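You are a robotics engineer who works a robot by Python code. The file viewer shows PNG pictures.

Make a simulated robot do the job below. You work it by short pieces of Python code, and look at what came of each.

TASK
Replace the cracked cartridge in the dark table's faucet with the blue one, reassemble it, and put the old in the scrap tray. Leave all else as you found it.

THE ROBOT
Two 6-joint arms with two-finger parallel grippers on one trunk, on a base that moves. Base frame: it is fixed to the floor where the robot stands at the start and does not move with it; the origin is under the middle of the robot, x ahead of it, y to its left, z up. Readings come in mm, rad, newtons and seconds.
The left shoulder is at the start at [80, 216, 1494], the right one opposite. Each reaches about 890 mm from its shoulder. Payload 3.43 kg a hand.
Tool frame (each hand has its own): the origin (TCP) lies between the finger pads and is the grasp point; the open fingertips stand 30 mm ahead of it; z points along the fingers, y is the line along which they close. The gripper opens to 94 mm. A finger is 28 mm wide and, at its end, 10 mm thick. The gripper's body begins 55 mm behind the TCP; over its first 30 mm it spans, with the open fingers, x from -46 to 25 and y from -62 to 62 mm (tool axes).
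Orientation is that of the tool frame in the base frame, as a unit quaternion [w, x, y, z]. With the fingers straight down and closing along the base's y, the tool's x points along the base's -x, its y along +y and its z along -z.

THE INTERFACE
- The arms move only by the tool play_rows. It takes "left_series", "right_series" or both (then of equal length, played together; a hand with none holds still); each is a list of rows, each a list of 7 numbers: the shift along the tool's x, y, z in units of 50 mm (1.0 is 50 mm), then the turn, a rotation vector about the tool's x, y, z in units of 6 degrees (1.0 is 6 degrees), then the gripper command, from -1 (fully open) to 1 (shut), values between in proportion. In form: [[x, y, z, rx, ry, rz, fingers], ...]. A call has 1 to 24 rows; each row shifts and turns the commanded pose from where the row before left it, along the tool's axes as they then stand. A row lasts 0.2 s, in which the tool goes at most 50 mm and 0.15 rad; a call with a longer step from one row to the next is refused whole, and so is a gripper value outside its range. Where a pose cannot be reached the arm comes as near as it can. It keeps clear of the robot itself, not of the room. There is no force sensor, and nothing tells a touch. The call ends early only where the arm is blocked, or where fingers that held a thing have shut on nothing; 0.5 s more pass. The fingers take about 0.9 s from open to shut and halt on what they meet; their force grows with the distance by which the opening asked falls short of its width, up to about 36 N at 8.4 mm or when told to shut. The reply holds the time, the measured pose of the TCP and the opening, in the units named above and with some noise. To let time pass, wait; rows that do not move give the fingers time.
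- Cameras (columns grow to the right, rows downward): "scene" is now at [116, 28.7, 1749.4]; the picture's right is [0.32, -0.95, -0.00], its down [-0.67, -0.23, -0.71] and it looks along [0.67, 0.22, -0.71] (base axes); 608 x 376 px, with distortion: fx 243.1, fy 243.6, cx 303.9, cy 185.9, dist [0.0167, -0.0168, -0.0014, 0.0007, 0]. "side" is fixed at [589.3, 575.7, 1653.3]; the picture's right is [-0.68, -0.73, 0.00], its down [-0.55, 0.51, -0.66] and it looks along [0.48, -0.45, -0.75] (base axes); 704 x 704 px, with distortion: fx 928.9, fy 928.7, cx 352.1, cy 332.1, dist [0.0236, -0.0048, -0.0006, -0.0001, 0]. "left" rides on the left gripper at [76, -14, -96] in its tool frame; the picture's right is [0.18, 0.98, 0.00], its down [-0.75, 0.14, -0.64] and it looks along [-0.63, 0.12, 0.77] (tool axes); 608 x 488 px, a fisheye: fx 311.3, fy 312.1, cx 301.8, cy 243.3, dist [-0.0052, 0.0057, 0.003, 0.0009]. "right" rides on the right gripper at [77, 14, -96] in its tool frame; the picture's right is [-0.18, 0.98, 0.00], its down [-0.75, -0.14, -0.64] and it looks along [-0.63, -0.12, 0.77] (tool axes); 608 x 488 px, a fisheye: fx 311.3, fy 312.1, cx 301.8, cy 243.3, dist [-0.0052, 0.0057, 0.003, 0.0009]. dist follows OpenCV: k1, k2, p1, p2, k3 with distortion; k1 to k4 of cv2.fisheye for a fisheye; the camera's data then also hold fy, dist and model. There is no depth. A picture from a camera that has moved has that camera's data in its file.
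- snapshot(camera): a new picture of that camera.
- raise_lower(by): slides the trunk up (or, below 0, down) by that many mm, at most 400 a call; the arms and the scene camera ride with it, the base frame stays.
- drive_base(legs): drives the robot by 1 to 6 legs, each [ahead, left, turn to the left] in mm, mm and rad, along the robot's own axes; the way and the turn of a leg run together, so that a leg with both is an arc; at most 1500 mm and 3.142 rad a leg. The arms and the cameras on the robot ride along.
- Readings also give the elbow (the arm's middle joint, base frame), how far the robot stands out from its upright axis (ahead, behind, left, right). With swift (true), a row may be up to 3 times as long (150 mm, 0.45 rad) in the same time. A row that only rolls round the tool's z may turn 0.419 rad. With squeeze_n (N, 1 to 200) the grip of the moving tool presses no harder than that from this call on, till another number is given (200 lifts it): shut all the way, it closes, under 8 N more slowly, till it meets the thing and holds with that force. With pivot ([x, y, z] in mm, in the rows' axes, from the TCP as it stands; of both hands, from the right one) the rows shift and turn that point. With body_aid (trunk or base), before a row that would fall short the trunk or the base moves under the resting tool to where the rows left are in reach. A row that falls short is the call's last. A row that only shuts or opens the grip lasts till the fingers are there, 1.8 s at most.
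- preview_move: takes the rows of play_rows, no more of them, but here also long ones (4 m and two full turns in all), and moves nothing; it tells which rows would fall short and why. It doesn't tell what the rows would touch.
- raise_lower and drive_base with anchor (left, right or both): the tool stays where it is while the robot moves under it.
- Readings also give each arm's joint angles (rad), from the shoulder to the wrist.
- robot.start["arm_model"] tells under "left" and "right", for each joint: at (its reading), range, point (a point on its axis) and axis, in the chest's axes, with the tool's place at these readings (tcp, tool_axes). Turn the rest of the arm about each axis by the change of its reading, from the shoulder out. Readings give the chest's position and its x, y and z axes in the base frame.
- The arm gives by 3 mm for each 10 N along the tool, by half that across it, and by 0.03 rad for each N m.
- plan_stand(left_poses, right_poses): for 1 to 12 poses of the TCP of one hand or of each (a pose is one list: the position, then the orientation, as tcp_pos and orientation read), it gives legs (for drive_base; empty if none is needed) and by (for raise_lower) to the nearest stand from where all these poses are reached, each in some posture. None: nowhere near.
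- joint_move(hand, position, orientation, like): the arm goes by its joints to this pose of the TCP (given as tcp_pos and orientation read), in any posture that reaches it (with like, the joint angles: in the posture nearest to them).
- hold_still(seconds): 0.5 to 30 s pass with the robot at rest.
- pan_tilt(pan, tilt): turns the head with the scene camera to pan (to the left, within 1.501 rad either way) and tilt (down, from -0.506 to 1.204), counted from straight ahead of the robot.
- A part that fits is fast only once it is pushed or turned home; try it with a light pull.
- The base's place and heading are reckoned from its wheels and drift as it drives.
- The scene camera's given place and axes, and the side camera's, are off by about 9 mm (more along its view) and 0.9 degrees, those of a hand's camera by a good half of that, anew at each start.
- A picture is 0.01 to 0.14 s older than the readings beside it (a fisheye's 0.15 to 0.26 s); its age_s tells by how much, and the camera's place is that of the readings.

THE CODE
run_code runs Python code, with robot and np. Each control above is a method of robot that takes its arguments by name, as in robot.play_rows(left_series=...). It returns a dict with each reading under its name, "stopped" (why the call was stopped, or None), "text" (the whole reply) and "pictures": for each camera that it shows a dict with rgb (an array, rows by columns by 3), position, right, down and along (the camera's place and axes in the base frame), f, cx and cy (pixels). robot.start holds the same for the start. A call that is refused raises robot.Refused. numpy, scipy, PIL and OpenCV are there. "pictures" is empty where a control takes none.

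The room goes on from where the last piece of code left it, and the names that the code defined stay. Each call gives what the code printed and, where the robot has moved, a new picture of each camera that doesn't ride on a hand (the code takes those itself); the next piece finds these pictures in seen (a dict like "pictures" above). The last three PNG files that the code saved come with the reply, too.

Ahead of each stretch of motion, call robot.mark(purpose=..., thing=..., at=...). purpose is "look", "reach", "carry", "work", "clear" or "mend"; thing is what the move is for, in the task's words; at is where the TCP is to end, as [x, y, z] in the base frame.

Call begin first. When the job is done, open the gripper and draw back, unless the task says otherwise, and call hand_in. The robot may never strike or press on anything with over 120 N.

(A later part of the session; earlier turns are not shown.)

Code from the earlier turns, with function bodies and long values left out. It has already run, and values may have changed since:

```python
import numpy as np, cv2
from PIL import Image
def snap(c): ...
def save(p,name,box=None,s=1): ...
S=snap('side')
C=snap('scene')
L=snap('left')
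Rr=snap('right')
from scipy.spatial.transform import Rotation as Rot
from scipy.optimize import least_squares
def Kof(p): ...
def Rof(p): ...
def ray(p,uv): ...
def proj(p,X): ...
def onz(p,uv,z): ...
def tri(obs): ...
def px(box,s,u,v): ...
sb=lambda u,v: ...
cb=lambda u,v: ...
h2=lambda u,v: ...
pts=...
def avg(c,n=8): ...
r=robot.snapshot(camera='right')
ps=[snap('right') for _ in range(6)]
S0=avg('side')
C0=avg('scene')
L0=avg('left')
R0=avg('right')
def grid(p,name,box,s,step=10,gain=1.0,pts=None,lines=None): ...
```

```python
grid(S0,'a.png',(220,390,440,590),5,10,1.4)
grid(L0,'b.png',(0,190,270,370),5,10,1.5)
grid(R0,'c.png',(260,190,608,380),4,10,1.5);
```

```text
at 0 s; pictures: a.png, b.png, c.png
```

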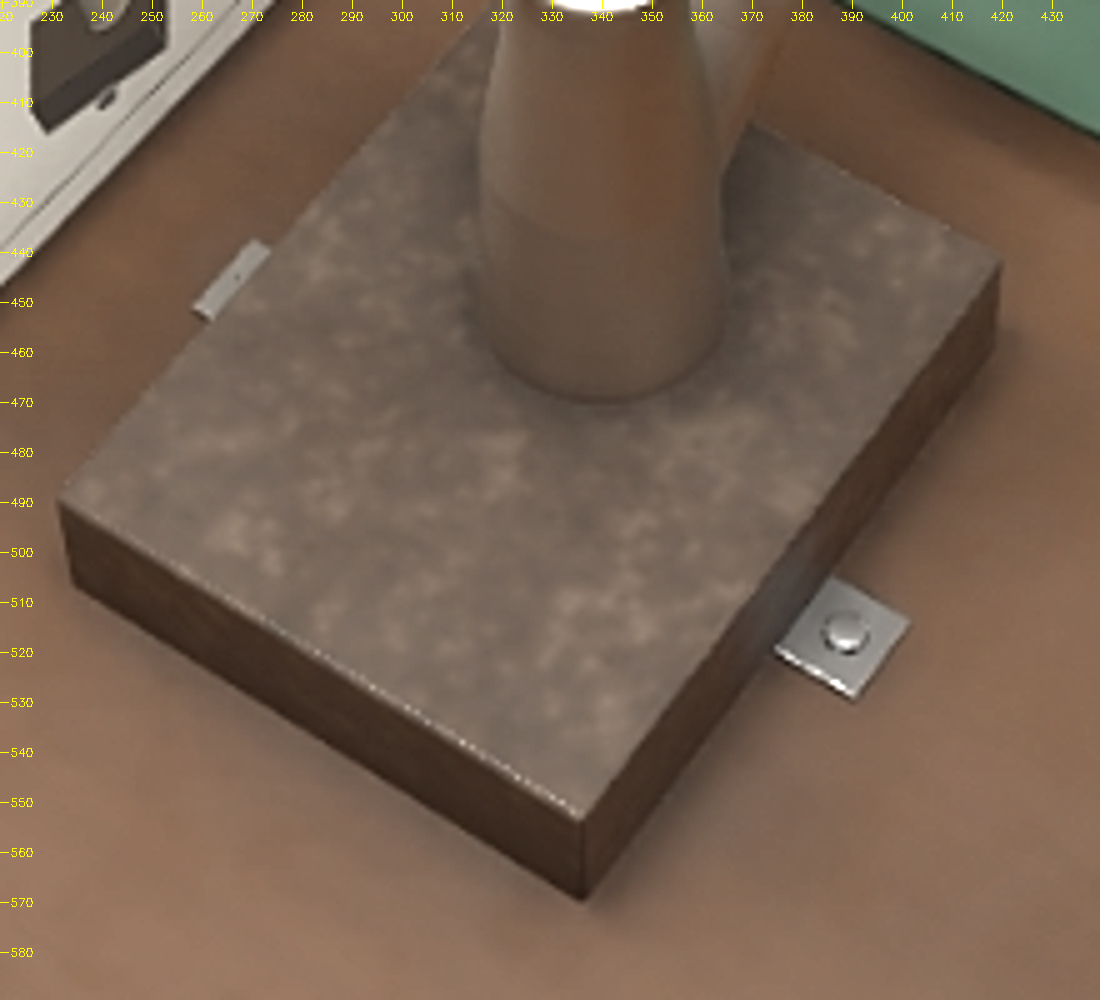

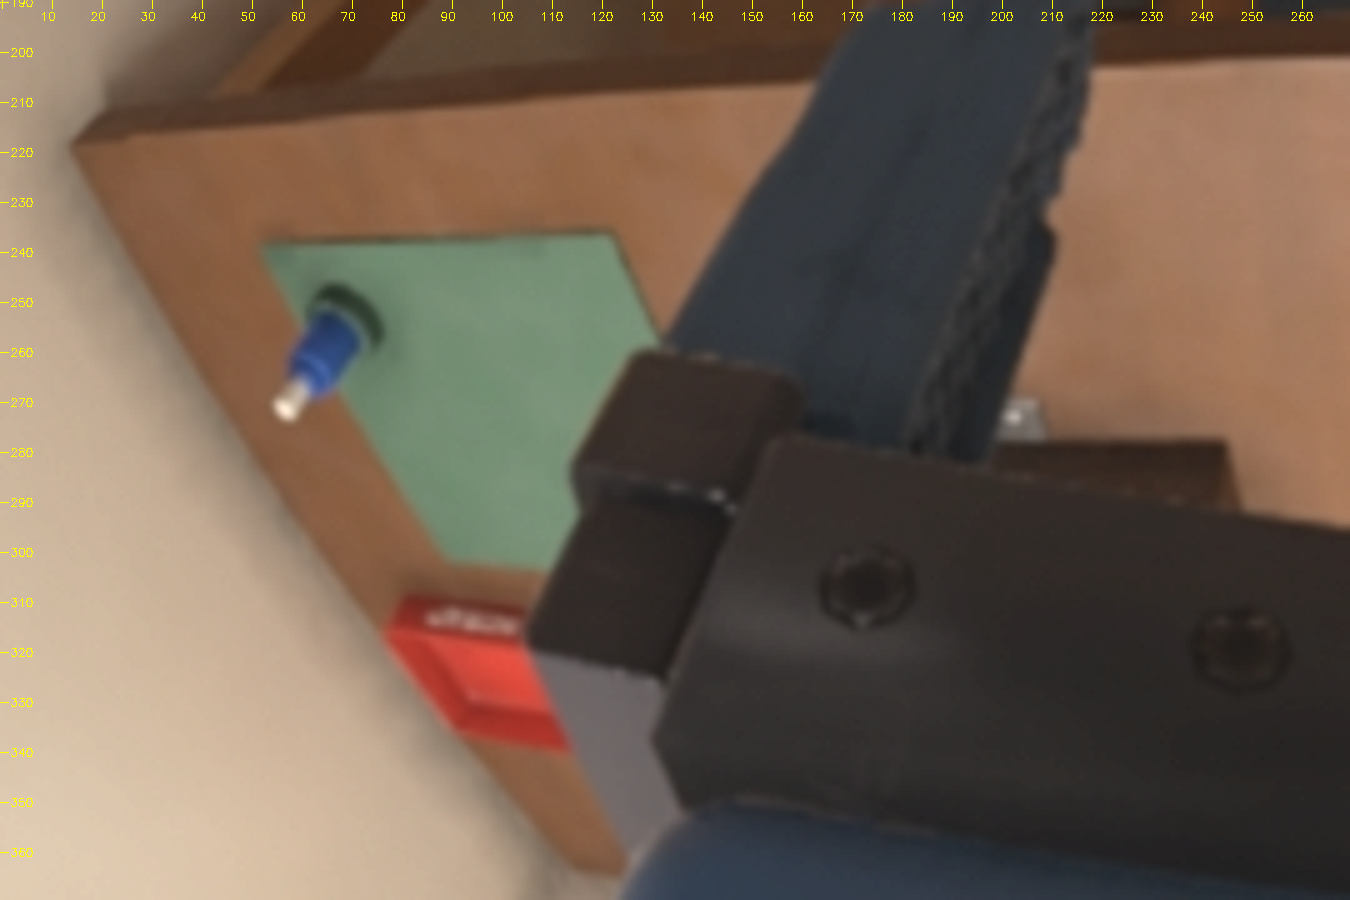

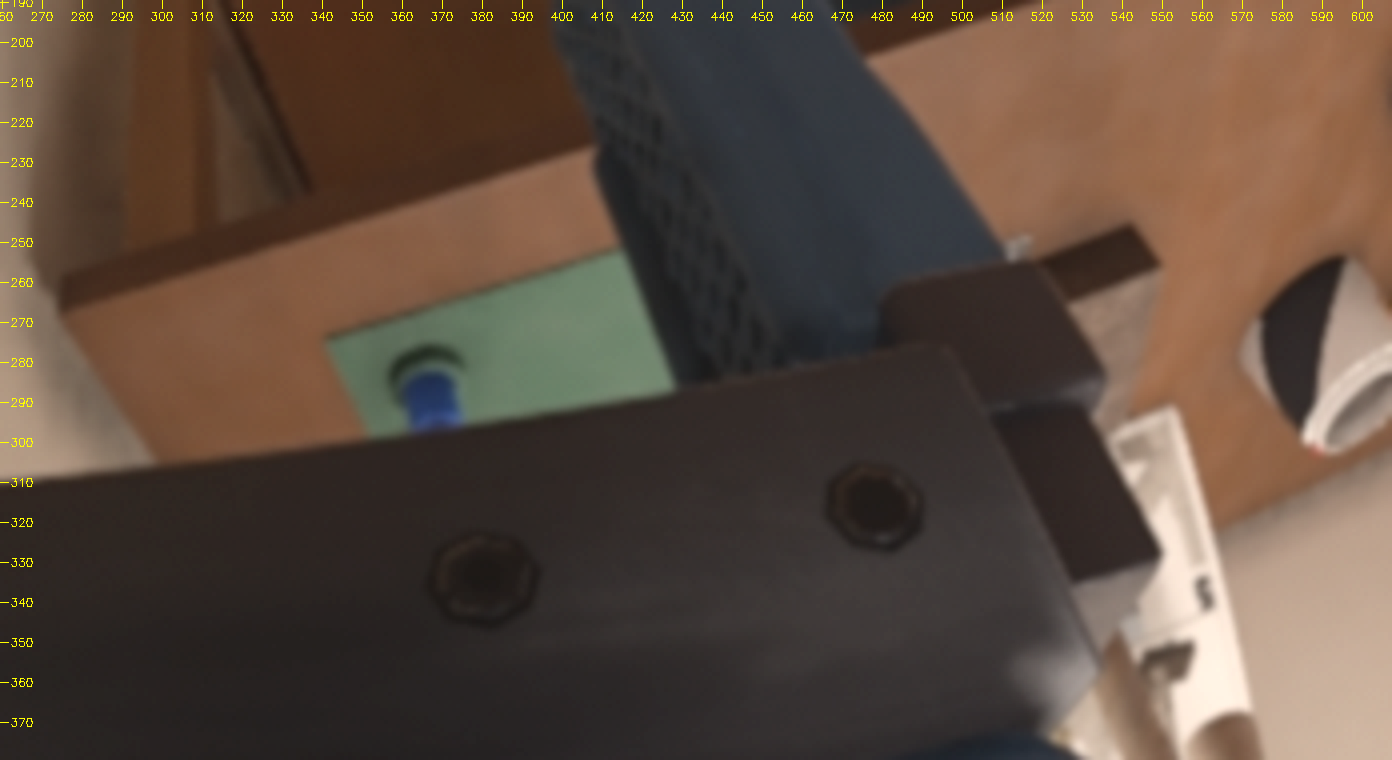

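```python
def adj(p,x):
    R=Rof(p); q=dict(p); q['position']=p['position']+R@x[:3]
    R2=R@Rot.from_rotvec(x[3:6]).as_matrix(); q['right'],q['down'],q['along']=R2.T; return q
ca=lambda u,v:px((290,115),8,u,v); cc=lambda u,v:px((145,135),8,u,v)
sa=lambda u,v:px((220,390),5,u,v); s6=lambda u,v:px((300,290),6,u,v)
la=lambda u,v:px((0,190),5,u,v); ra=lambda u,v:px((260,190),4,u,v); s3=lambda u,v:px((0,80),3,u,v)
obs0={
'matFR':{'S':sb(1215,596),'C':ca(913,969),'L':la(259,245),'R':ra(325,339)},
'matFL':{'S':sb(917,1052),'C':ca(563,937),'L':la(611,234)},
'matBR':{'S':sb(645,335),'C':ca(866,710),'L':la(447,561)},
'matBL':{'C':ca(553,688)},
'stem':{'S':sb(1083,490),'C':ca(864,852),'L':la(286,409)},
'levertip':{'S':s6(864,415),'C':ca(527,622)},
'tableFR':{'S':(680,318),'L':la(70,147),'R':ra(58,315)},
'tableBR':{'S':(301,155),'C':ca(946,402),'L':la(575,871)},
'tableFL':{'C':cc(90,697),'L':h2(1205,420)},
'tableBL':{'C':cc(483,127),'L':h2(1010,717)},
'blkFLt':{'S':sa(583,818),'C':ca(199,735),'R':ra(1161,266)},
'blkFLb':{'S':sa(583,902),'C':ca(200,765),'R':ra(1131,224),'L':la(1226,441)},
'blkFRt':{'S':sa(1003,260),'C':ca(461,757)},
'blkBLt':{'S':sa(57,498),'C':ca(218,580)},
'screw':{'S':sa(846,630),'C':ca(323,792),'L':la(1019,418)},
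'cardTR':{'S':s3(782,41),'C':ca(773,171)},
'cardBL':{'S':s3(435,1337),'C':ca(126,545),'R':ra(1174,406)},
'cardBR':{'S':s6(379,42),'C':ca(709,600)},
}
cams0={'S':S0,'C':C0,'L':L0,'R':R0}
sig={'S':(6,6,9,.0095),'C':(6,6,9,.0095),'L':(3,3,4,.006),'R':(3,3,4,.006)}
names=[k for k in obs0 if len(obs0[k])>1]
X0=np.array([tri([(cams0[c],uv) for c,uv in obs0[k].items()])[0] for k in names])
def res(x):
    r=[];cs={}
    for i,c in enumerate('SCLR'):
        d=x[6*i:6*i+6];cs[c]=adj(cams0[c],d);r+=list(d[:3]/sig[c][:3])+list(d[3:]/sig[c][3])
    zt=x[24];P=dict(zip(names,x[25:].reshape(-1,3)))
    for k in names:
        for c,uv in obs0[k].items(): r+=list((proj(cs[c],P[k])-uv)/(1.0 if k.startswith('table') else .5))
    for k in names:
        if k.startswith('table') or k=='blkFLb': r.append((P[k][2]-zt)/.5)
        if k.startswith('mat'): r.append((P[k][2]-zt-2)/.5)
        if k in('cardBL','cardBR'): r.append((P[k][2]-zt-2)/2)
    r+=[(P['blkFLt'][2]-P[k][2])/.3 for k in('blkFRt','blkBLt')]+list((P['blkFLt']-P['blkFLb'])[:2]/.3)
    for a,b,c in(('matFL','matFR','matBR'),('blkBLt','blkFLt','blkFRt'),('tableFL','tableFR','tableBR'),('tableBL','tableFL','tableFR')):
        u=P[a]-P[b];v=P[c]-P[b];r.append(u@v/np.linalg.norm(u)/np.linalg.norm(v)/.002)
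    return np.array(r)
s=least_squares(res,np.r_[np.zeros(24),690,X0.ravel()],x_scale='jac')
print(s.cost,s.x[:24].reshape(4,6),s.x[24])
P0=dict(zip(names,s.x[25:].reshape(-1,3)))
cs0={c:adj(cams0[c],s.x[6*i:6*i+6]) for i,c in enumerate('SCLR')}
for k in names: print(k,P0[k],{c:np.round(proj(cs0[c],P0[k])-uv,1) for c,uv in obs0[k].items()})
cov=np.linalg.inv(s.jac.T@s.jac);print(np.sqrt(np.diag(cov))[24:28])
for a,b in(('tableFR','tableFL'),('matFR','matFL'),('blkFRt','blkFLt'),('matFR','matBR'),('blkFLt','blkBLt')):
    d=P0[b]-P0[a];print(a,b,np.linalg.norm(d),np.degrees(np.arctan2(d[1],d[0])))
```

```text
18.115208872273637 [[-1.095  5.445 -5.471 -0.003  0.011  0.012]
 [-3.27  -2.363  3.834  0.01  -0.012 -0.002]
 [-1.042 -0.288 -7.485  0.004 -0.003 -0.004]
 [-0.037  0.686  7.316 -0.001 -0.009 -0.001]] 726.6918632998046
matFR [ 921.161 -200.898  728.685] {'S': array([0. , 0.1]), 'C': array([0.3, 0.3]), 'L': array([-0.1,  0.1]), 'R': array([-0. ,  0.1])}
matFL [877.42    7.435 728.623] {'S': array([ 0., -0.]), 'C': array([-0. , -0.1]), 'L': array([0. , 0.2])}
matBR [1129.768 -157.156  728.794] {'S': array([ 0. , -0.1]), 'C': array([-0.2,  0.2]), 'L': array([ 0.4, -0.2])}
stem [ 952.754 -153.972  791.326] {'S': array([-0.1,  0.2]), 'C': array([ 0.2, -0.2]), 'L': array([-0.3,  0. ])}
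levertip [970.292  72.761 894.922] {'S': array([-0. , -0.1]), 'C': array([-0.4,  0.5])}
tableFR [ 883.26  -322.211  726.616] {'S': array([ 0.2, -0.6]), 'L': array([-0.6, -0.5]), 'R': array([ 1.1, -0.1])}
tableBR [1499.301 -191.395  726.65 ] {'S': array([ 0.3, -0.4]), 'C': array([-0.8, -0.3]), 'L': array([0.3, 0. ])}
tableFL [ 597.273 1025.597  726.681] {'C': array([ 0.3, -0.2]), 'L': array([ 0.3, -0.1])}
tableBL [1207.679 1155.145  726.695] {'C': array([0.2, 0. ]), 'L': array([ 0., -0.])}
blkFLt [936.403 264.312 762.598] {'S': array([-0.1,  0.3]), 'C': array([ 0.1, -0.4]), 'R': array([0.1, 0.1])}
blkFLb [936.422 264.394 726.783] {'S': array([ 0.2, -0.5]), 'C': array([-0.2,  0.2]), 'R': array([-0.3, -0.2]), 'L': array([ 0.5, -0.3])}
blkFRt [972.346  96.219 762.58 ] {'S': array([-0., -0.]), 'C': array([-0. , -0.2])}
blkBLt [1075.001  293.979  762.591] {'S': array([ 0. , -0.1]), 'C': array([0. , 0.3])}
screw [942.639 177.224 727.986] {'S': array([-0.2,  0.4]), 'C': array([ 0.3, -0.1]), 'L': array([-0.6,  0.3])}
cardTR [1359.663  -12.983  993.552] {'S': array([0., 0.]), 'C': array([ 0., -0.])}
cardBL [1123.905  382.292  729.199] {'S': array([0. , 0.1]), 'C': array([-0.2, -0.2]), 'R': array([-0.2,  0.1])}
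cardBR [1206.863  -41.579  728.306] {'S': array([ 0., -0.]), 'C': array([-0.1, -0.2])}
[5.237 5.103 3.803 5.246]
tableFR tableFL 1377.8150661201155 101.97971460358575
matFR matFL 212.8762244700294 101.85747082454887
blkFRt blkFLt 171.8926791779984 102.06944583688895
matFR matBR 213.14436326579724 11.842731117999172
blkFLt blkBLt 141.7377697373068 12.081989140541877
at 0 s; pictures: none, as the robot has not moved
```

```python
Sx,Cx=cs0['S'],cs0['C']
th=np.radians(12.0); nT=np.array([np.cos(th),np.sin(th),0]); uT=np.array([-np.sin(th),np.cos(th),0]); Z=np.array([0,0,1.])
# faucet base circle
cp=np.array([onz(Sx,s6(*q),762.6) for q in[(92,975),(110,1020),(160,1062),(235,1080),(310,1065),(365,1025),(390,975)]])
f=least_squares(lambda x:np.linalg.norm(cp[:,:2]-x[:2],axis=1)-x[2],[1030,160,28]);print(f.x,f.fun)
F0=np.r_[f.x[:2],762.6]; print('rel block',(F0-P0['blkFRt'])@nT,(F0-P0['blkFRt'])@uT)
def onplane(p,uv,X,n):
    d=ray(p,uv);return p['position']+d*((X-p['position'])@n)/(d@n)
for nm,q in[('top',(523,183)),('hbot',(470,310)),('slv top',(467,320))]:
    X=onplane(Sx,s6(*q),F0,nT);print(nm,X,(X-F0)@uT,X[2]-F0[2],proj(Cx,X))
print((P0['levertip']-F0)@nT,(P0['levertip']-F0)@uT)
print('edge dist',(F0-P0['tableFR'])@nT,(F0-P0['tableFR'])@uT)
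# wall foot on the right
for q in[(410,375),(400,320),(397,300)]: 
    X=onz(Cx,q,0);print(X,(X-F0)@nT,(X-F0)@uT)
for q in[h2(450,28),h2(555,212)]:
    X=onz(cs0['R'],q,0);print(X,(X-F0)@nT,(X-F0)@uT)
print('robot',(-F0)@nT,(-F0)@uT)
grid(S0,'a.png',(535,310,595,375),16,10,1.4)
grid(S0,'b.png',(170,110,300,320),6,10,1.4)
grid(S0,'c.png',(70,350,200,530),6,10,1.4);
```

```text
[1030.43   169.61    29.035] [-0.159  0.14   0.107 -0.037 -0.13   0.002  0.077]
rel block 72.07393668572647 59.71013194292625
top [1049.933   77.856  896.598] -93.8033587121612 133.997924942861 [357.043 181.567]
hbot [1046.369   94.622  877.47 ] -76.6623638124736 114.86987482132326 [353.105 184.008]
slv top [1046.173   95.546  875.558] -75.7183546324818 112.9579110131449 [352.869 184.261]
-78.96014904152946 -82.22853324896583
edge dist 246.20910555851034 450.4745030262052
[ 533.502 -450.23     0.   ] -614.9412641201532 -502.97761146583974
[ 813.765 -377.31     0.   ] -325.6410419820257 -489.921147836744
[ 937.937 -349.874    0.   ] -198.47863285110776 -488.9009772487038
[ 375.599 -445.764    0.   ] -768.4645342652577 -465.7793629401729
[ 761.835 -344.185    0.   ] -369.5499273993126 -446.7228524539916
robot -1043.1765055987116 48.33527916414346
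at 0 s; pictures: a.png, b.png, c.png
```

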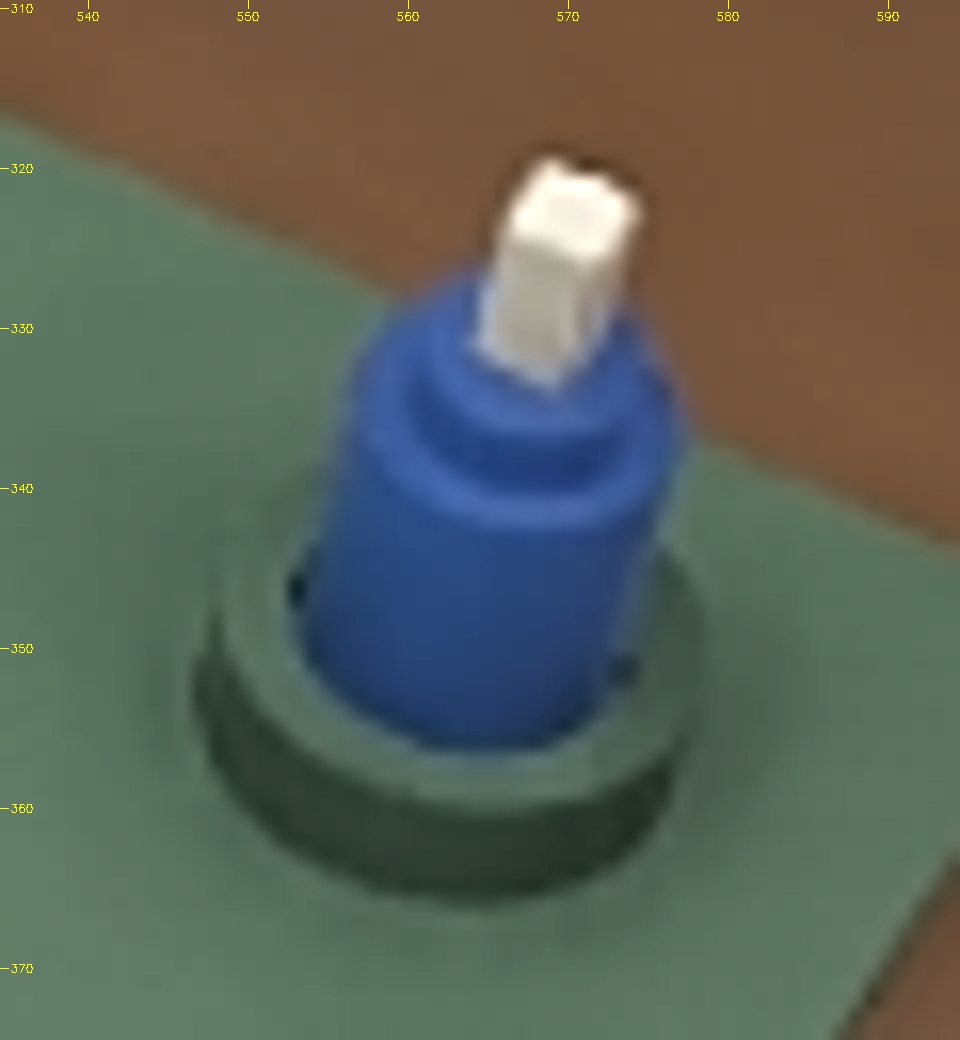

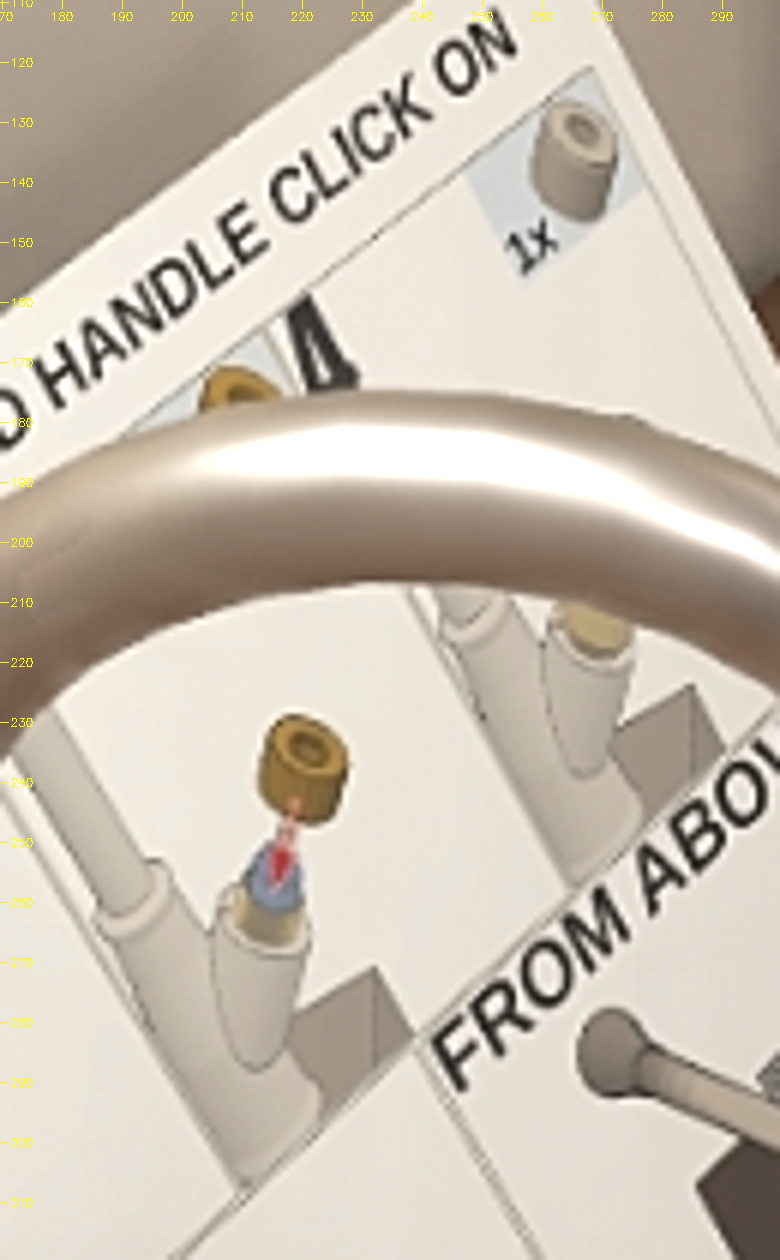

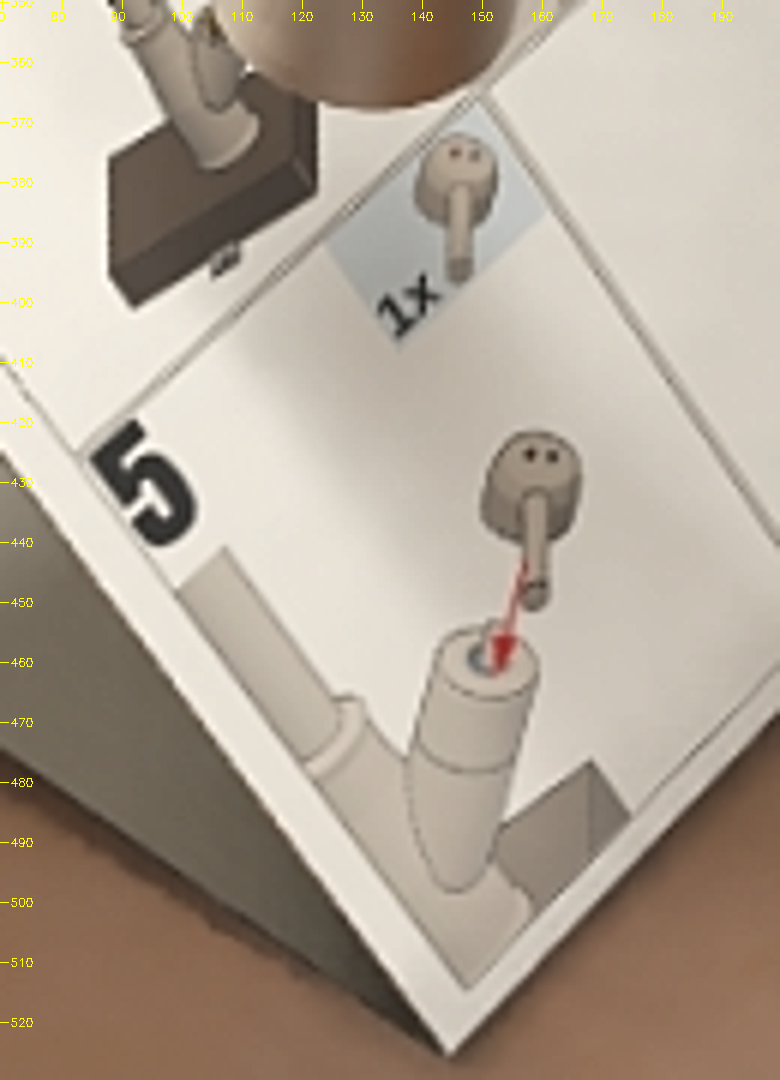

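```python
AM=robot.start['arm_model']
def fk(hand,q,allpts=False):
    m=AM[hand];R=np.eye(3);t=np.zeros(3);pts=[]
    for i in range(7):
        a=np.array(m['axis'][i]);p=np.array(m['point'][i]);pts.append(R@p+t)
        if np.linalg.norm(a)<.5: continue
        Ri=Rot.from_rotvec(a/np.linalg.norm(a)*(q[i]-m['at'][i])).as_matrix()
        t=t+R@(p-Ri@p);R=R@Ri
    T=np.array(m['tool_axes']).T
    return (R@np.array(m['tcp'])+t,R@T,np.array(pts)) if allpts else (R@np.array(m['tcp'])+t,R@T)
def ik(hand,p,R,chest,q0=None):
    cp,cR=chest; pl=cR.T@(p-cp);Rl=cR.T@R
    q0=np.array(AM[hand]['at'] if q0 is None else q0,float);idx=[0,1,3,4,5,6]
    def f(x):
        q=np.zeros(7);q[idx]=x;a,b=fk(hand,q)
        return np.r_[a-pl,200*Rot.from_matrix(b.T@Rl).as_rotvec()]
    s=least_squares(f,q0[idx],method='lm');q=np.zeros(7);q[idx]=s.x
    return q,np.abs(s.fun).max()
def T2B(n,u,z): return np.r_[(F0+n*nT+u*uT)[:2],z]
def B2T(X): return np.array([(X-F0)@nT,(X-F0)@uT,X[2]])
def rotv(a,deg): return Rot.from_rotvec(np.array(a,float)*np.radians(deg)).as_matrix()
Rdown=np.stack([-nT,uT,-Z],1)
Rb=rotv(nT,45)@Rdown; print(Rb[:,2]@uT)
print('tray',B2T(onz(Sx,sb(435,190),752)),[B2T(onz(Sx,sb(*q),752)) for q in[(425,38),(655,148),(448,358),(215,240)]])
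print('spout head',B2T(tri([(Sx,(131,350)),(Cx,ca(226,295))])[0]),'top',B2T(tri([(Sx,(238,190)),(Cx,ca(315,98))])[0]))
print('ring',B2T(tri([(Sx,(81,592)),(Cx,cc(1125,325))])[0]),'plate',B2T(onz(cs0['L'],h2(785,520),740)))
for k in P0: print(k,B2T(P0[k]))
for nr,ur,dz in[(-570,-40,-150),(-570,-40,-190),(-570,-40,-220)]:
    ch=(T2B(nr,ur,1492.5+dz),rotv(Z,12));print(nr,ur,dz)
    for nm,p,R in[('handle',T2B(0,-98,901),Rb),('handle out',T2B(0,-150,953),Rb),('nut',T2B(0,-72,875),Rb),
      ('mat1',T2B(-130,-190,765),Rdown),('mat1up',T2B(-130,-190,850),Rdown),('mat2',T2B(0,-280,765),Rdown),('mat2up',T2B(0,-280,880),Rdown),('blue',T2B(-143,-300,780),Rdown),('blueup',T2B(-143,-300,850),Rdown),('tray',T2B(105,-360,780),Rdown),('tray20',T2B(110,-360,780),rotv(uT,-20)@Rdown)]:
        print('  ',nm,*ik('right',p,R,ch))
```

```text
0.7071067811865476
tray [ 116.134 -340.151  752.   ] [array([ 161.5  , -406.791,  752.   ]), array([  62.595, -402.189,  752.   ]), array([  69.387, -272.636,  752.   ]), array([ 166.32 , -276.069,  752.   ])]
spout head [167.953 120.599 943.568] top [  46.474   68.649 1171.578]
ring [ 98.049 301.287 808.239] plate [-126.296  393.248  740.   ]
matFR [-183.914 -339.693  728.685]
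matFL [-183.385 -126.818  728.623]
matBR [  29.229 -340.278  728.794]
stem [-143.255 -300.36   791.326]
levertip [-78.96  -82.229 894.922]
tableFR [-246.209 -450.475  726.616]
tableBR [ 383.568 -450.6    726.65 ]
tableFL [-245.721  927.34   726.681]
tableBL [378.28  927.147 726.695]
blkFLt [-72.282 112.182 762.598]
blkFLb [-72.247 112.258 726.783]
blkFRt [-72.074 -59.71  762.58 ]
blkBLt [ 69.455 112.385 762.591]
screw [-84.289  25.701 727.986]
cardTR [ 284.075 -247.054  993.552]
cardBL [135.652 188.6   729.199]
cardBR [ 128.669 -243.256  728.306]
-570 -40 -150
   handle [-0.026  0.389  0.     1.374  0.792 -1.688  0.155] 2.2737367544323206e-13
   handle out [ 0.08   0.416  0.     1.497  0.828 -1.866  0.194] 5.684341886080802e-14
   nut [-0.079  0.39   0.     1.291  0.783 -1.593  0.134] 1.1368683772161603e-13
   mat1 [-0.18   0.027  0.     1.624  0.    -1.651  0.18 ] 2.8421709430404007e-13
   mat1up [-0.18   0.049  0.     1.866  0.    -1.915  0.18 ] 2.8421709430404007e-13
   mat2 [ 0.05   0.402  0.     1.116 -0.    -1.518 -0.05 ] 1.4210854715202004e-13
   mat2up [ 0.05   0.406  0.     1.472 -0.    -1.878 -0.05 ] 8.526512829121202e-14
   blue [ 0.127 -0.018  0.     1.721 -0.    -1.703 -0.127] 1.1368683772161603e-13
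   blueup [ 0.127  0.006  0.     1.916 -0.    -1.922 -0.127] 2.2737367544323206e-13
   tray [ 0.174  0.927  0.     0.218 -0.    -1.1   -0.173] 8.908647127755216
   tray20 [ 0.194  0.595  0.     0.803  0.076 -1.057 -0.22 ] 2.2737367544323206e-13
-570 -40 -190
   handle [-0.026  0.405  0.     1.476  0.806 -1.77   0.24 ] 4.973799150320701e-14
   handle out [ 0.08   0.448  0.     1.576  0.857 -1.94   0.281] 2.2737367544323206e-13
   nut [-0.079  0.397  0.     1.406  0.788 -1.68   0.22 ] 1.4566126083082054e-13
   mat1 [-0.18   0.03   0.     1.746  0.    -1.776  0.18 ] 2.8421709430404007e-13
   mat1up [-0.18   0.081  0.     1.958  0.    -2.04   0.18 ] 1.7053025658242404e-13
   mat2 [ 0.05   0.388  0.     1.263 -0.    -1.651 -0.05 ] 1.1368683772161603e-13
   mat2up [ 0.05   0.433  0.     1.557 -0.    -1.99  -0.05 ] 1.1368683772161603e-13
   blue [ 0.127 -0.01   0.     1.837 -0.    -1.828 -0.127] 1.1368683772161603e-13
   blueup [ 0.127  0.039  0.     2.009 -0.    -2.048 -0.127] 3.410605131648481e-13
   tray [ 0.174  0.931  0.     0.333 -0.    -1.264 -0.173] 4.547473508864641e-13
   tray20 [ 0.194  0.559  0.     0.995  0.071 -1.211 -0.208] 1.1368683772161603e-13
-570 -40 -220
   handle [-0.026  0.425  0.     1.541  0.82  -1.829  0.304] 1.1368683772161603e-13
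   handle out [ 0.08   0.478  0.     1.626  0.882 -1.992  0.348] 2.8421709430404007e-13
   nut [-0.079  0.411  0.     1.479  0.797 -1.741  0.283] 2.2737367544323206e-13
   mat1 [-0.18   0.041  0.     1.828  0.    -1.869  0.18 ] 2.8421709430404007e-13
   mat1up [-0.18   0.114  0.     2.02   0.    -2.134  0.18 ] 1.7053025658242404e-13
   mat2 [ 0.05   0.389  0.     1.355 -0.    -1.745 -0.05 ] 2.2737367544323206e-13
   mat2up [ 0.05   0.462  0.     1.61  -0.    -2.072 -0.05 ] 3.410605131648481e-13
   blue [ 0.127  0.006  0.     1.916 -0.    -1.922 -0.127] 2.2737367544323206e-13
   blueup [ 0.127  0.073  0.     2.071 -0.    -2.144 -0.127] 3.410605131648481e-13
   tray [ 0.173  0.831  0.     0.632 -0.    -1.463 -0.173] 5.684341886080802e-14
   tray20 [ 0.194  0.549  0.     1.104  0.068 -1.312 -0.2  ] 1.1368683772161603e-13
at 0 s; pictures: none, as the robot has not moved
```

```python
robot.mark(purpose='look',thing='faucet and mat',at=[556.0,-203.9,1057.5])
r=robot.pan_tilt(pan=-0.25,tilt=1.0);print(r['text'])
C1=avg('scene',4);grid(C1,'a.png',(0,0,608,376),2,50,1.4);
```

```text
clock: 1.4
left_tcp_pos: [563.7, 313.0, 1052.0]
left_orientation: [0.0, 0.001, 1.0, 0.0]
left_finger_gap: 94.0
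left_joint angles: [0.197, 0.422, 0.0, 1.511, 0.0, -1.936, -0.197]
left_elbow: [258.3, 251.4, 1177.3]
right_tcp_pos: [555.9, -204.0, 1057.5]
right_orientation: [0.001, 0.0, 1.0, 0.0]
right_finger_gap: 94.1
right_joint angles: [-0.024, 0.382, 0.0, 1.593, 0.0, -1.976, 0.024]
right_elbow: [250.4, -210.5, 1171.5]
trunk travel left (down, up): [-825.0, 15.0]
robot x, y, heading: [-0.8, 0.0, -0.002]
stands out: [609.0, 332.0, 374.0, 304.0]
chest position: [-0.6, -1.4, 1492.5]
chest axes: [[1.0, 0.0, -0.0002], [0.0, 1.0, 0.0], [0.0002, 0.0, 1.0]]
head pan, tilt: [-0.248, 1.0]
at 1 s; pictures: scene, side, a.png
```

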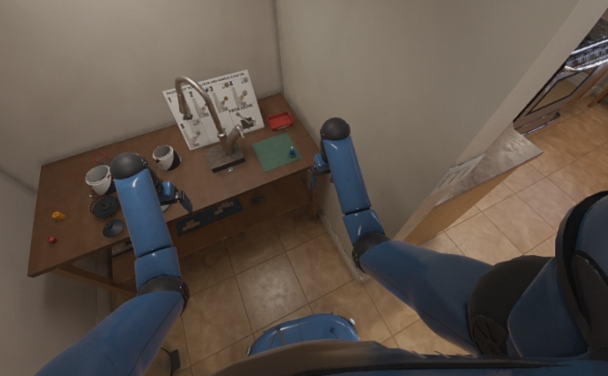

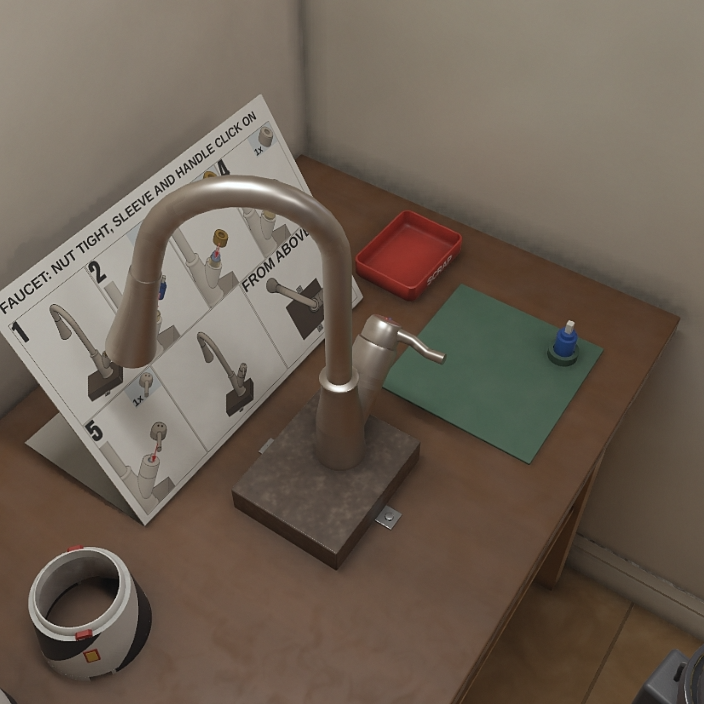

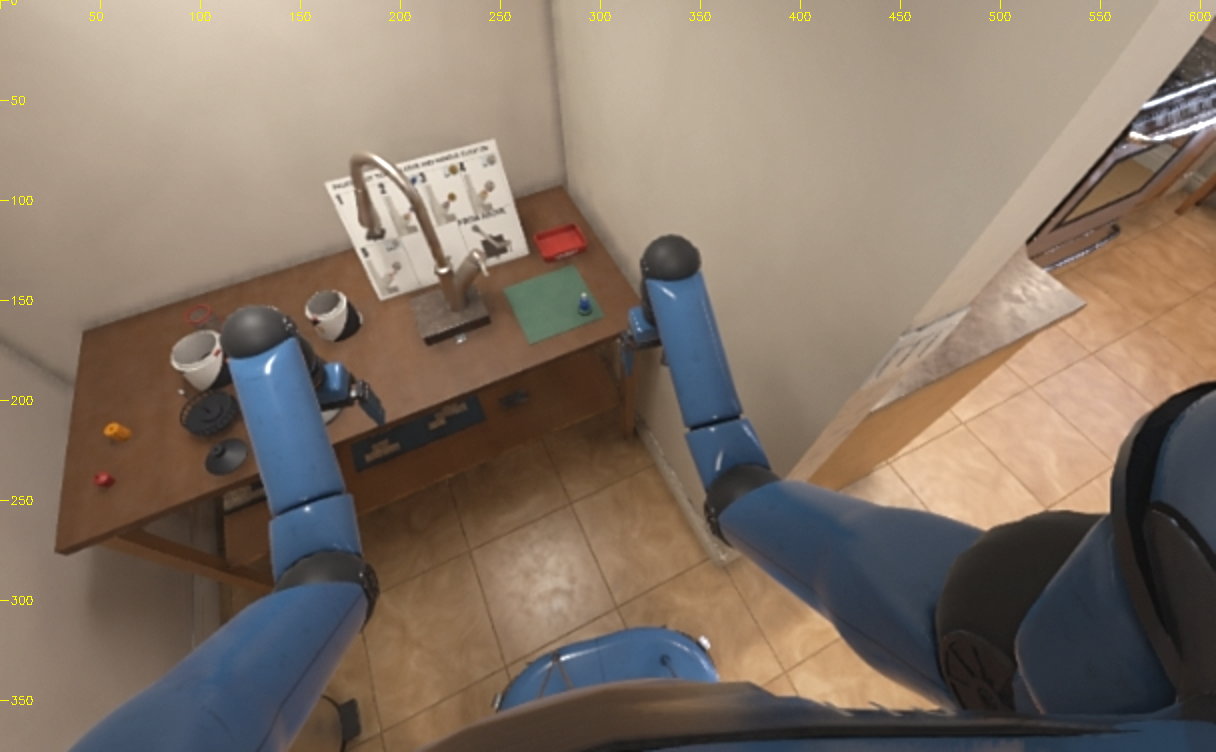

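```python
xC=s.x[6:12].copy();xS=s.x[:6].copy()
C1x=adj(C1,xC)
for q,z in[((590,641),250),((590,641),100),((706,640),150),((497,703),150),((358,715),0),((345,700),30),((724,566),0),((638,430),0),((470,480),200)]:
    X=onz(C1x,h2(*q),z);print(q,X,B2T(X))
for q,z in[((875,10),20),((1000,20),400)]:
    X=onz(cs0['L'],h2(*q),z);print(q,X,B2T(X))
print(T2B(-570,-40,0))
grid(C1,'a.png',(410,100,560,230),7,10,1.2);
```

```text
(590, 641) [234.069  17.217 250.   ] [-810.643   16.51   250.   ]
(590, 641) [246.725  20.648 100.   ] [-797.55    17.235  100.   ]
(706, 640) [ 166.621 -301.796  150.   ] [-942.943 -281.508  150.   ]
(497, 703) [159.104 294.456 150.   ] [-826.328  303.277  150.   ]
(358, 715) [229.817 723.344   0.   ] [-667.99   708.091    0.   ]
(345, 700) [273.886 748.624  30.   ] [-619.628  723.656   30.   ]
(724, 566) [ 363.866 -462.847    0.   ] [-783.493 -480.049    0.   ]
(638, 430) [ 921.192 -319.53    -0.   ] [-208.549 -455.739   -0.   ]
(470, 480) [785.38 301.1  200.  ] [-212.356  179.566  200.   ]
(875, 10) [265.673 725.348  20.   ] [-632.501  702.597   20.   ]
(1000, 20) [277.872 744.792 400.   ] [-616.526  719.079  400.   ]
[481.202  11.974   0.   ]
at 1 s; pictures: a.png
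```

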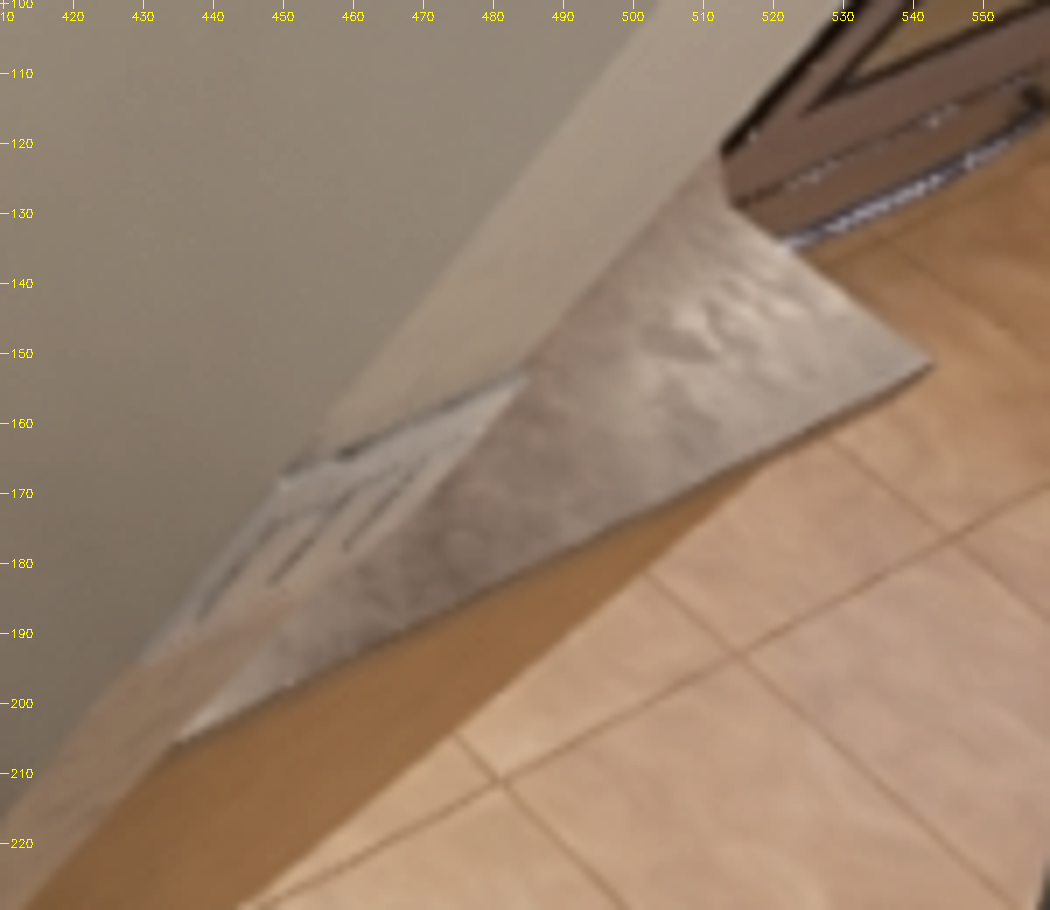

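```python
tgt=T2B(-562,-30,0)-np.array([-.8,0,0]);dth=np.radians(12)+.002
v=rotv(Z,-np.degrees(dth/2-.002))@tgt/np.sinc(dth/2/np.pi);print(v)
robot.mark(purpose='reach',thing='faucet handle',at=[float(a) for a in T2B(-5,-233,1057)])
r=robot.drive_base(legs=[[float(v[0]),float(v[1]),float(dth)]]);print(r['text'])
ST=r
R1=avg('right',6);L1=avg('left',6);C2=avg('scene',6);S1=avg('side',4)
for p in(R1,L1,C2,S1):p['st']={k:v for k,v in r.items() if k!='pictures'}
grid(R1,'a.png',(0,0,608,488),2,50,1.3);grid(L1,'b.png',(0,0,608,488),2,50,1.3);
```

```text
[488.461 -27.256   0.   ]
clock: 6.3
left_tcp_pos: [961.9, 437.7, 1050.4]
left_orientation: [-0.001, -0.099, 0.995, 0.0]
left_finger_gap: 94.0
left_joint angles: [0.197, 0.424, 0.0, 1.511, 0.0, -1.936, -0.197]
left_elbow: [674.6, 314.6, 1177.9]
right_tcp_pos: [1057.0, -69.7, 1055.8]
right_orientation: [-0.001, -0.098, 0.995, -0.001]
right_finger_gap: 94.1
right_joint angles: [-0.024, 0.382, 0.0, 1.592, 0.0, -1.976, 0.024]
right_elbow: [755.2, -137.8, 1171.1]
trunk travel left (down, up): [-825.0, 15.0]
robot x, y, heading: [471.2, 18.8, 0.202]
stands out: [611.0, 381.0, 374.0, 316.0]
chest position: [471.9, 21.8, 1493.6]
chest axes: [[0.9806, 0.196, -0.0018], [-0.196, 0.9806, -0.0003], [0.0017, 0.0007, 1.0]]
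head pan, tilt: [-0.248, 1.002]
at 6 s; pictures: scene, side, a.png, b.png
```

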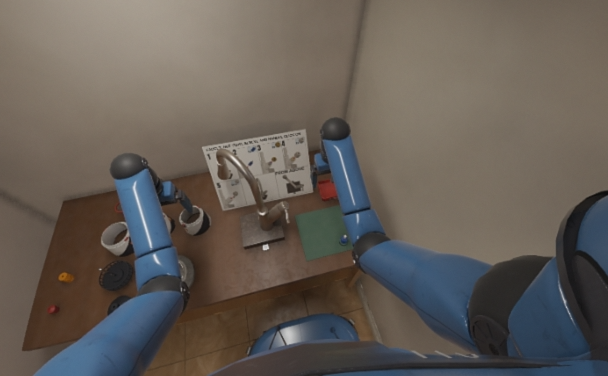

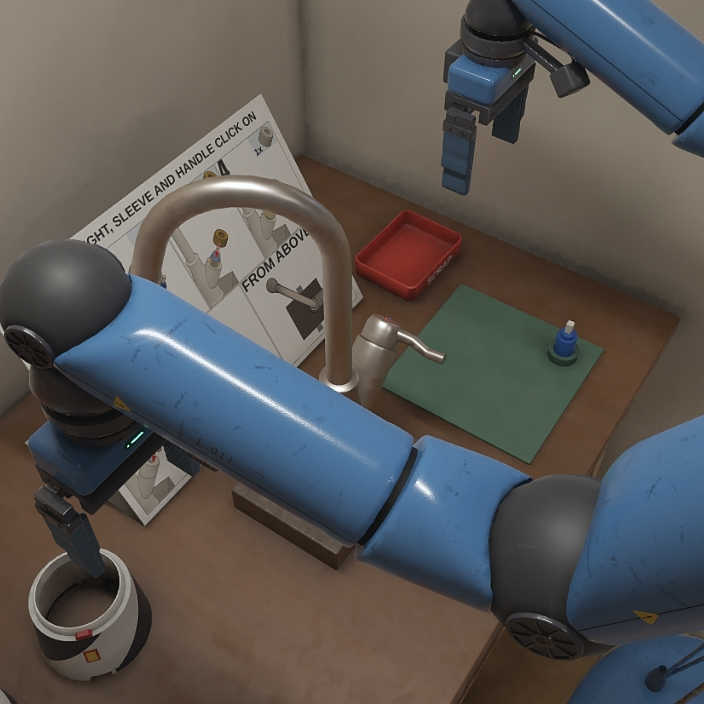

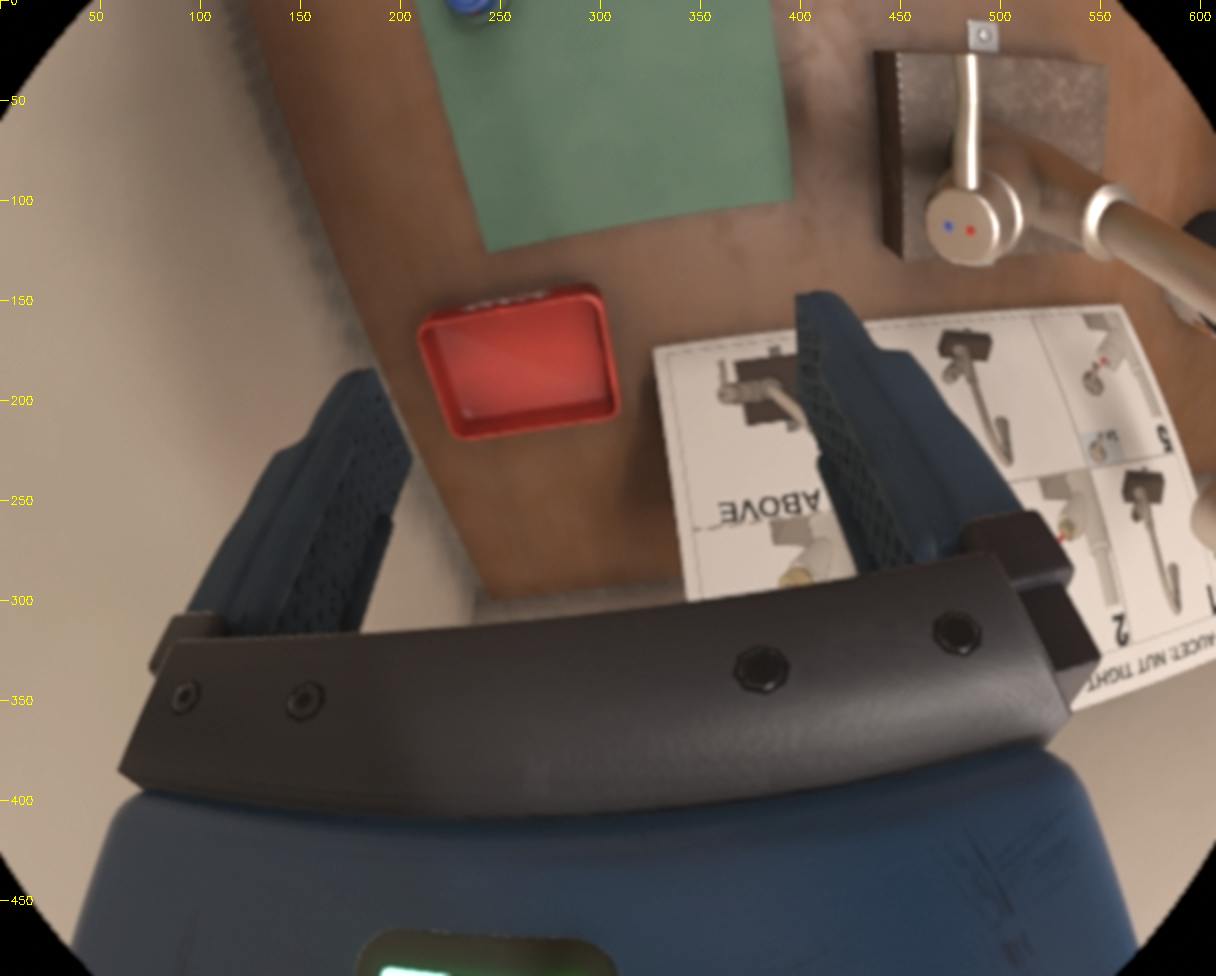

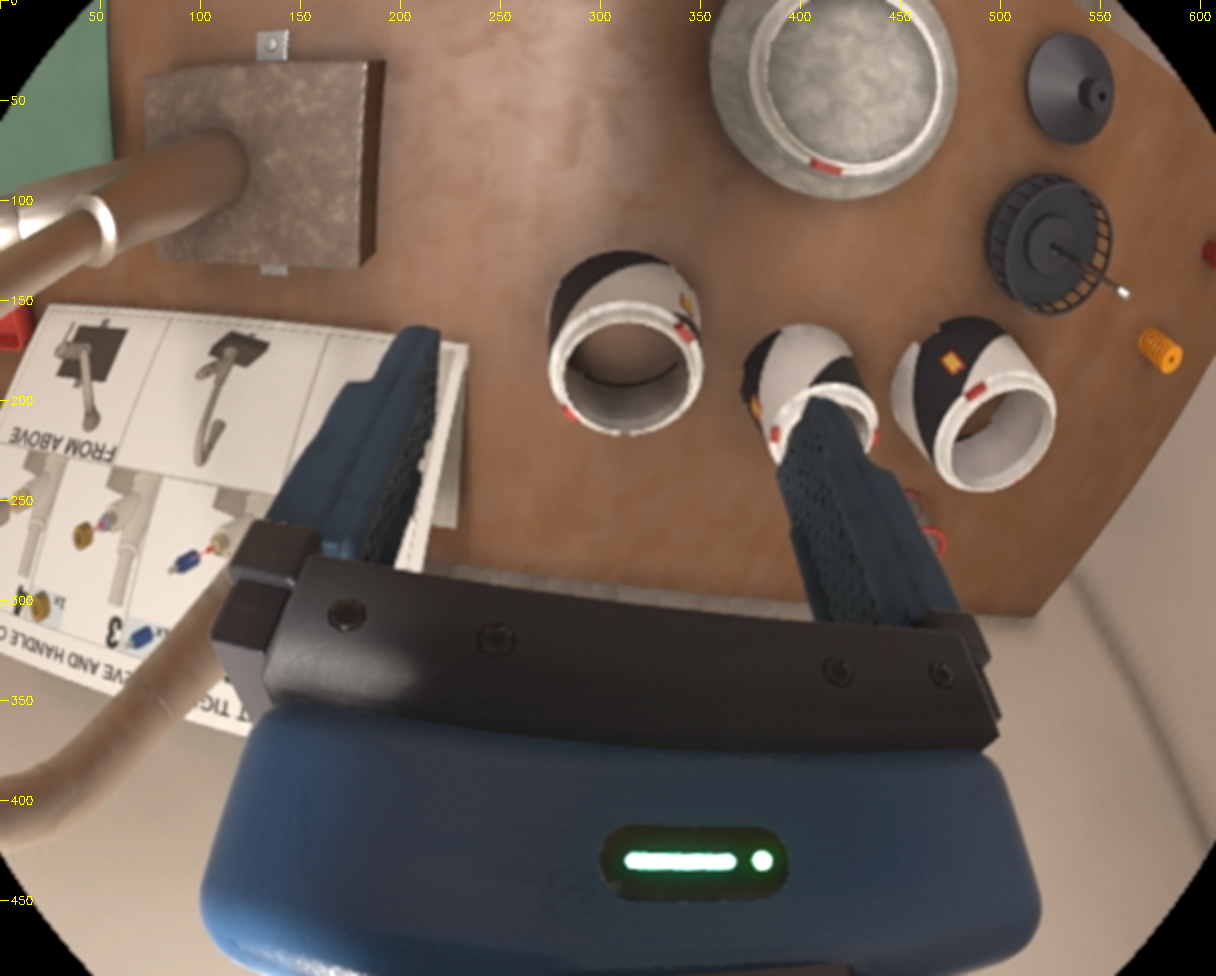

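```python
def upd(r):
    global ST
    ST={k:v for k,v in r.items() if k!='pictures'}; return r
def shot(c,n=6):
    p=avg(c,n);p['st']=dict(ST);return p
robot.mark(purpose='reach',thing='faucet handle',at=[1057.0,-69.7,916.0])
r=upd(robot.raise_lower(by=-140));print(r['text'])
R2=shot('right');L2=shot('left');C3=shot('scene');S2=shot('side')
grid(R2,'a.png',(0,0,608,488),2,50,1.3);grid(L2,'b.png',(0,0,608,488),2,50,1.3);grid(C3,'c.png',(190,110,370,270),6,10,1.3);
```

```text
clock: 8.5
left_tcp_pos: [960.0, 437.0, 912.2]
left_orientation: [-0.001, -0.099, 0.995, 0.0]
left_finger_gap: 94.0
left_joint angles: [0.197, 0.424, 0.0, 1.513, 0.0, -1.936, -0.197]
left_elbow: [673.7, 317.6, 1038.6]
right_tcp_pos: [1055.5, -69.9, 917.7]
right_orientation: [0.0, -0.098, 0.995, -0.001]
right_finger_gap: 94.1
right_joint angles: [-0.026, 0.384, 0.0, 1.592, 0.0, -1.974, 0.026]
right_elbow: [755.0, -137.6, 1031.3]
trunk travel left (down, up): [-685.0, 155.0]
robot x, y, heading: [471.0, 18.7, 0.202]
stands out: [609.0, 381.0, 374.0, 316.0]
chest position: [468.6, 18.9, 1353.7]
chest axes: [[0.9806, 0.1959, 0.0], [-0.1959, 0.9806, 0.0], [0.0, 0.0, 1.0]]
head pan, tilt: [-0.248, 1.0]
at 9 s; pictures: scene, side, a.png, b.png, c.png
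```

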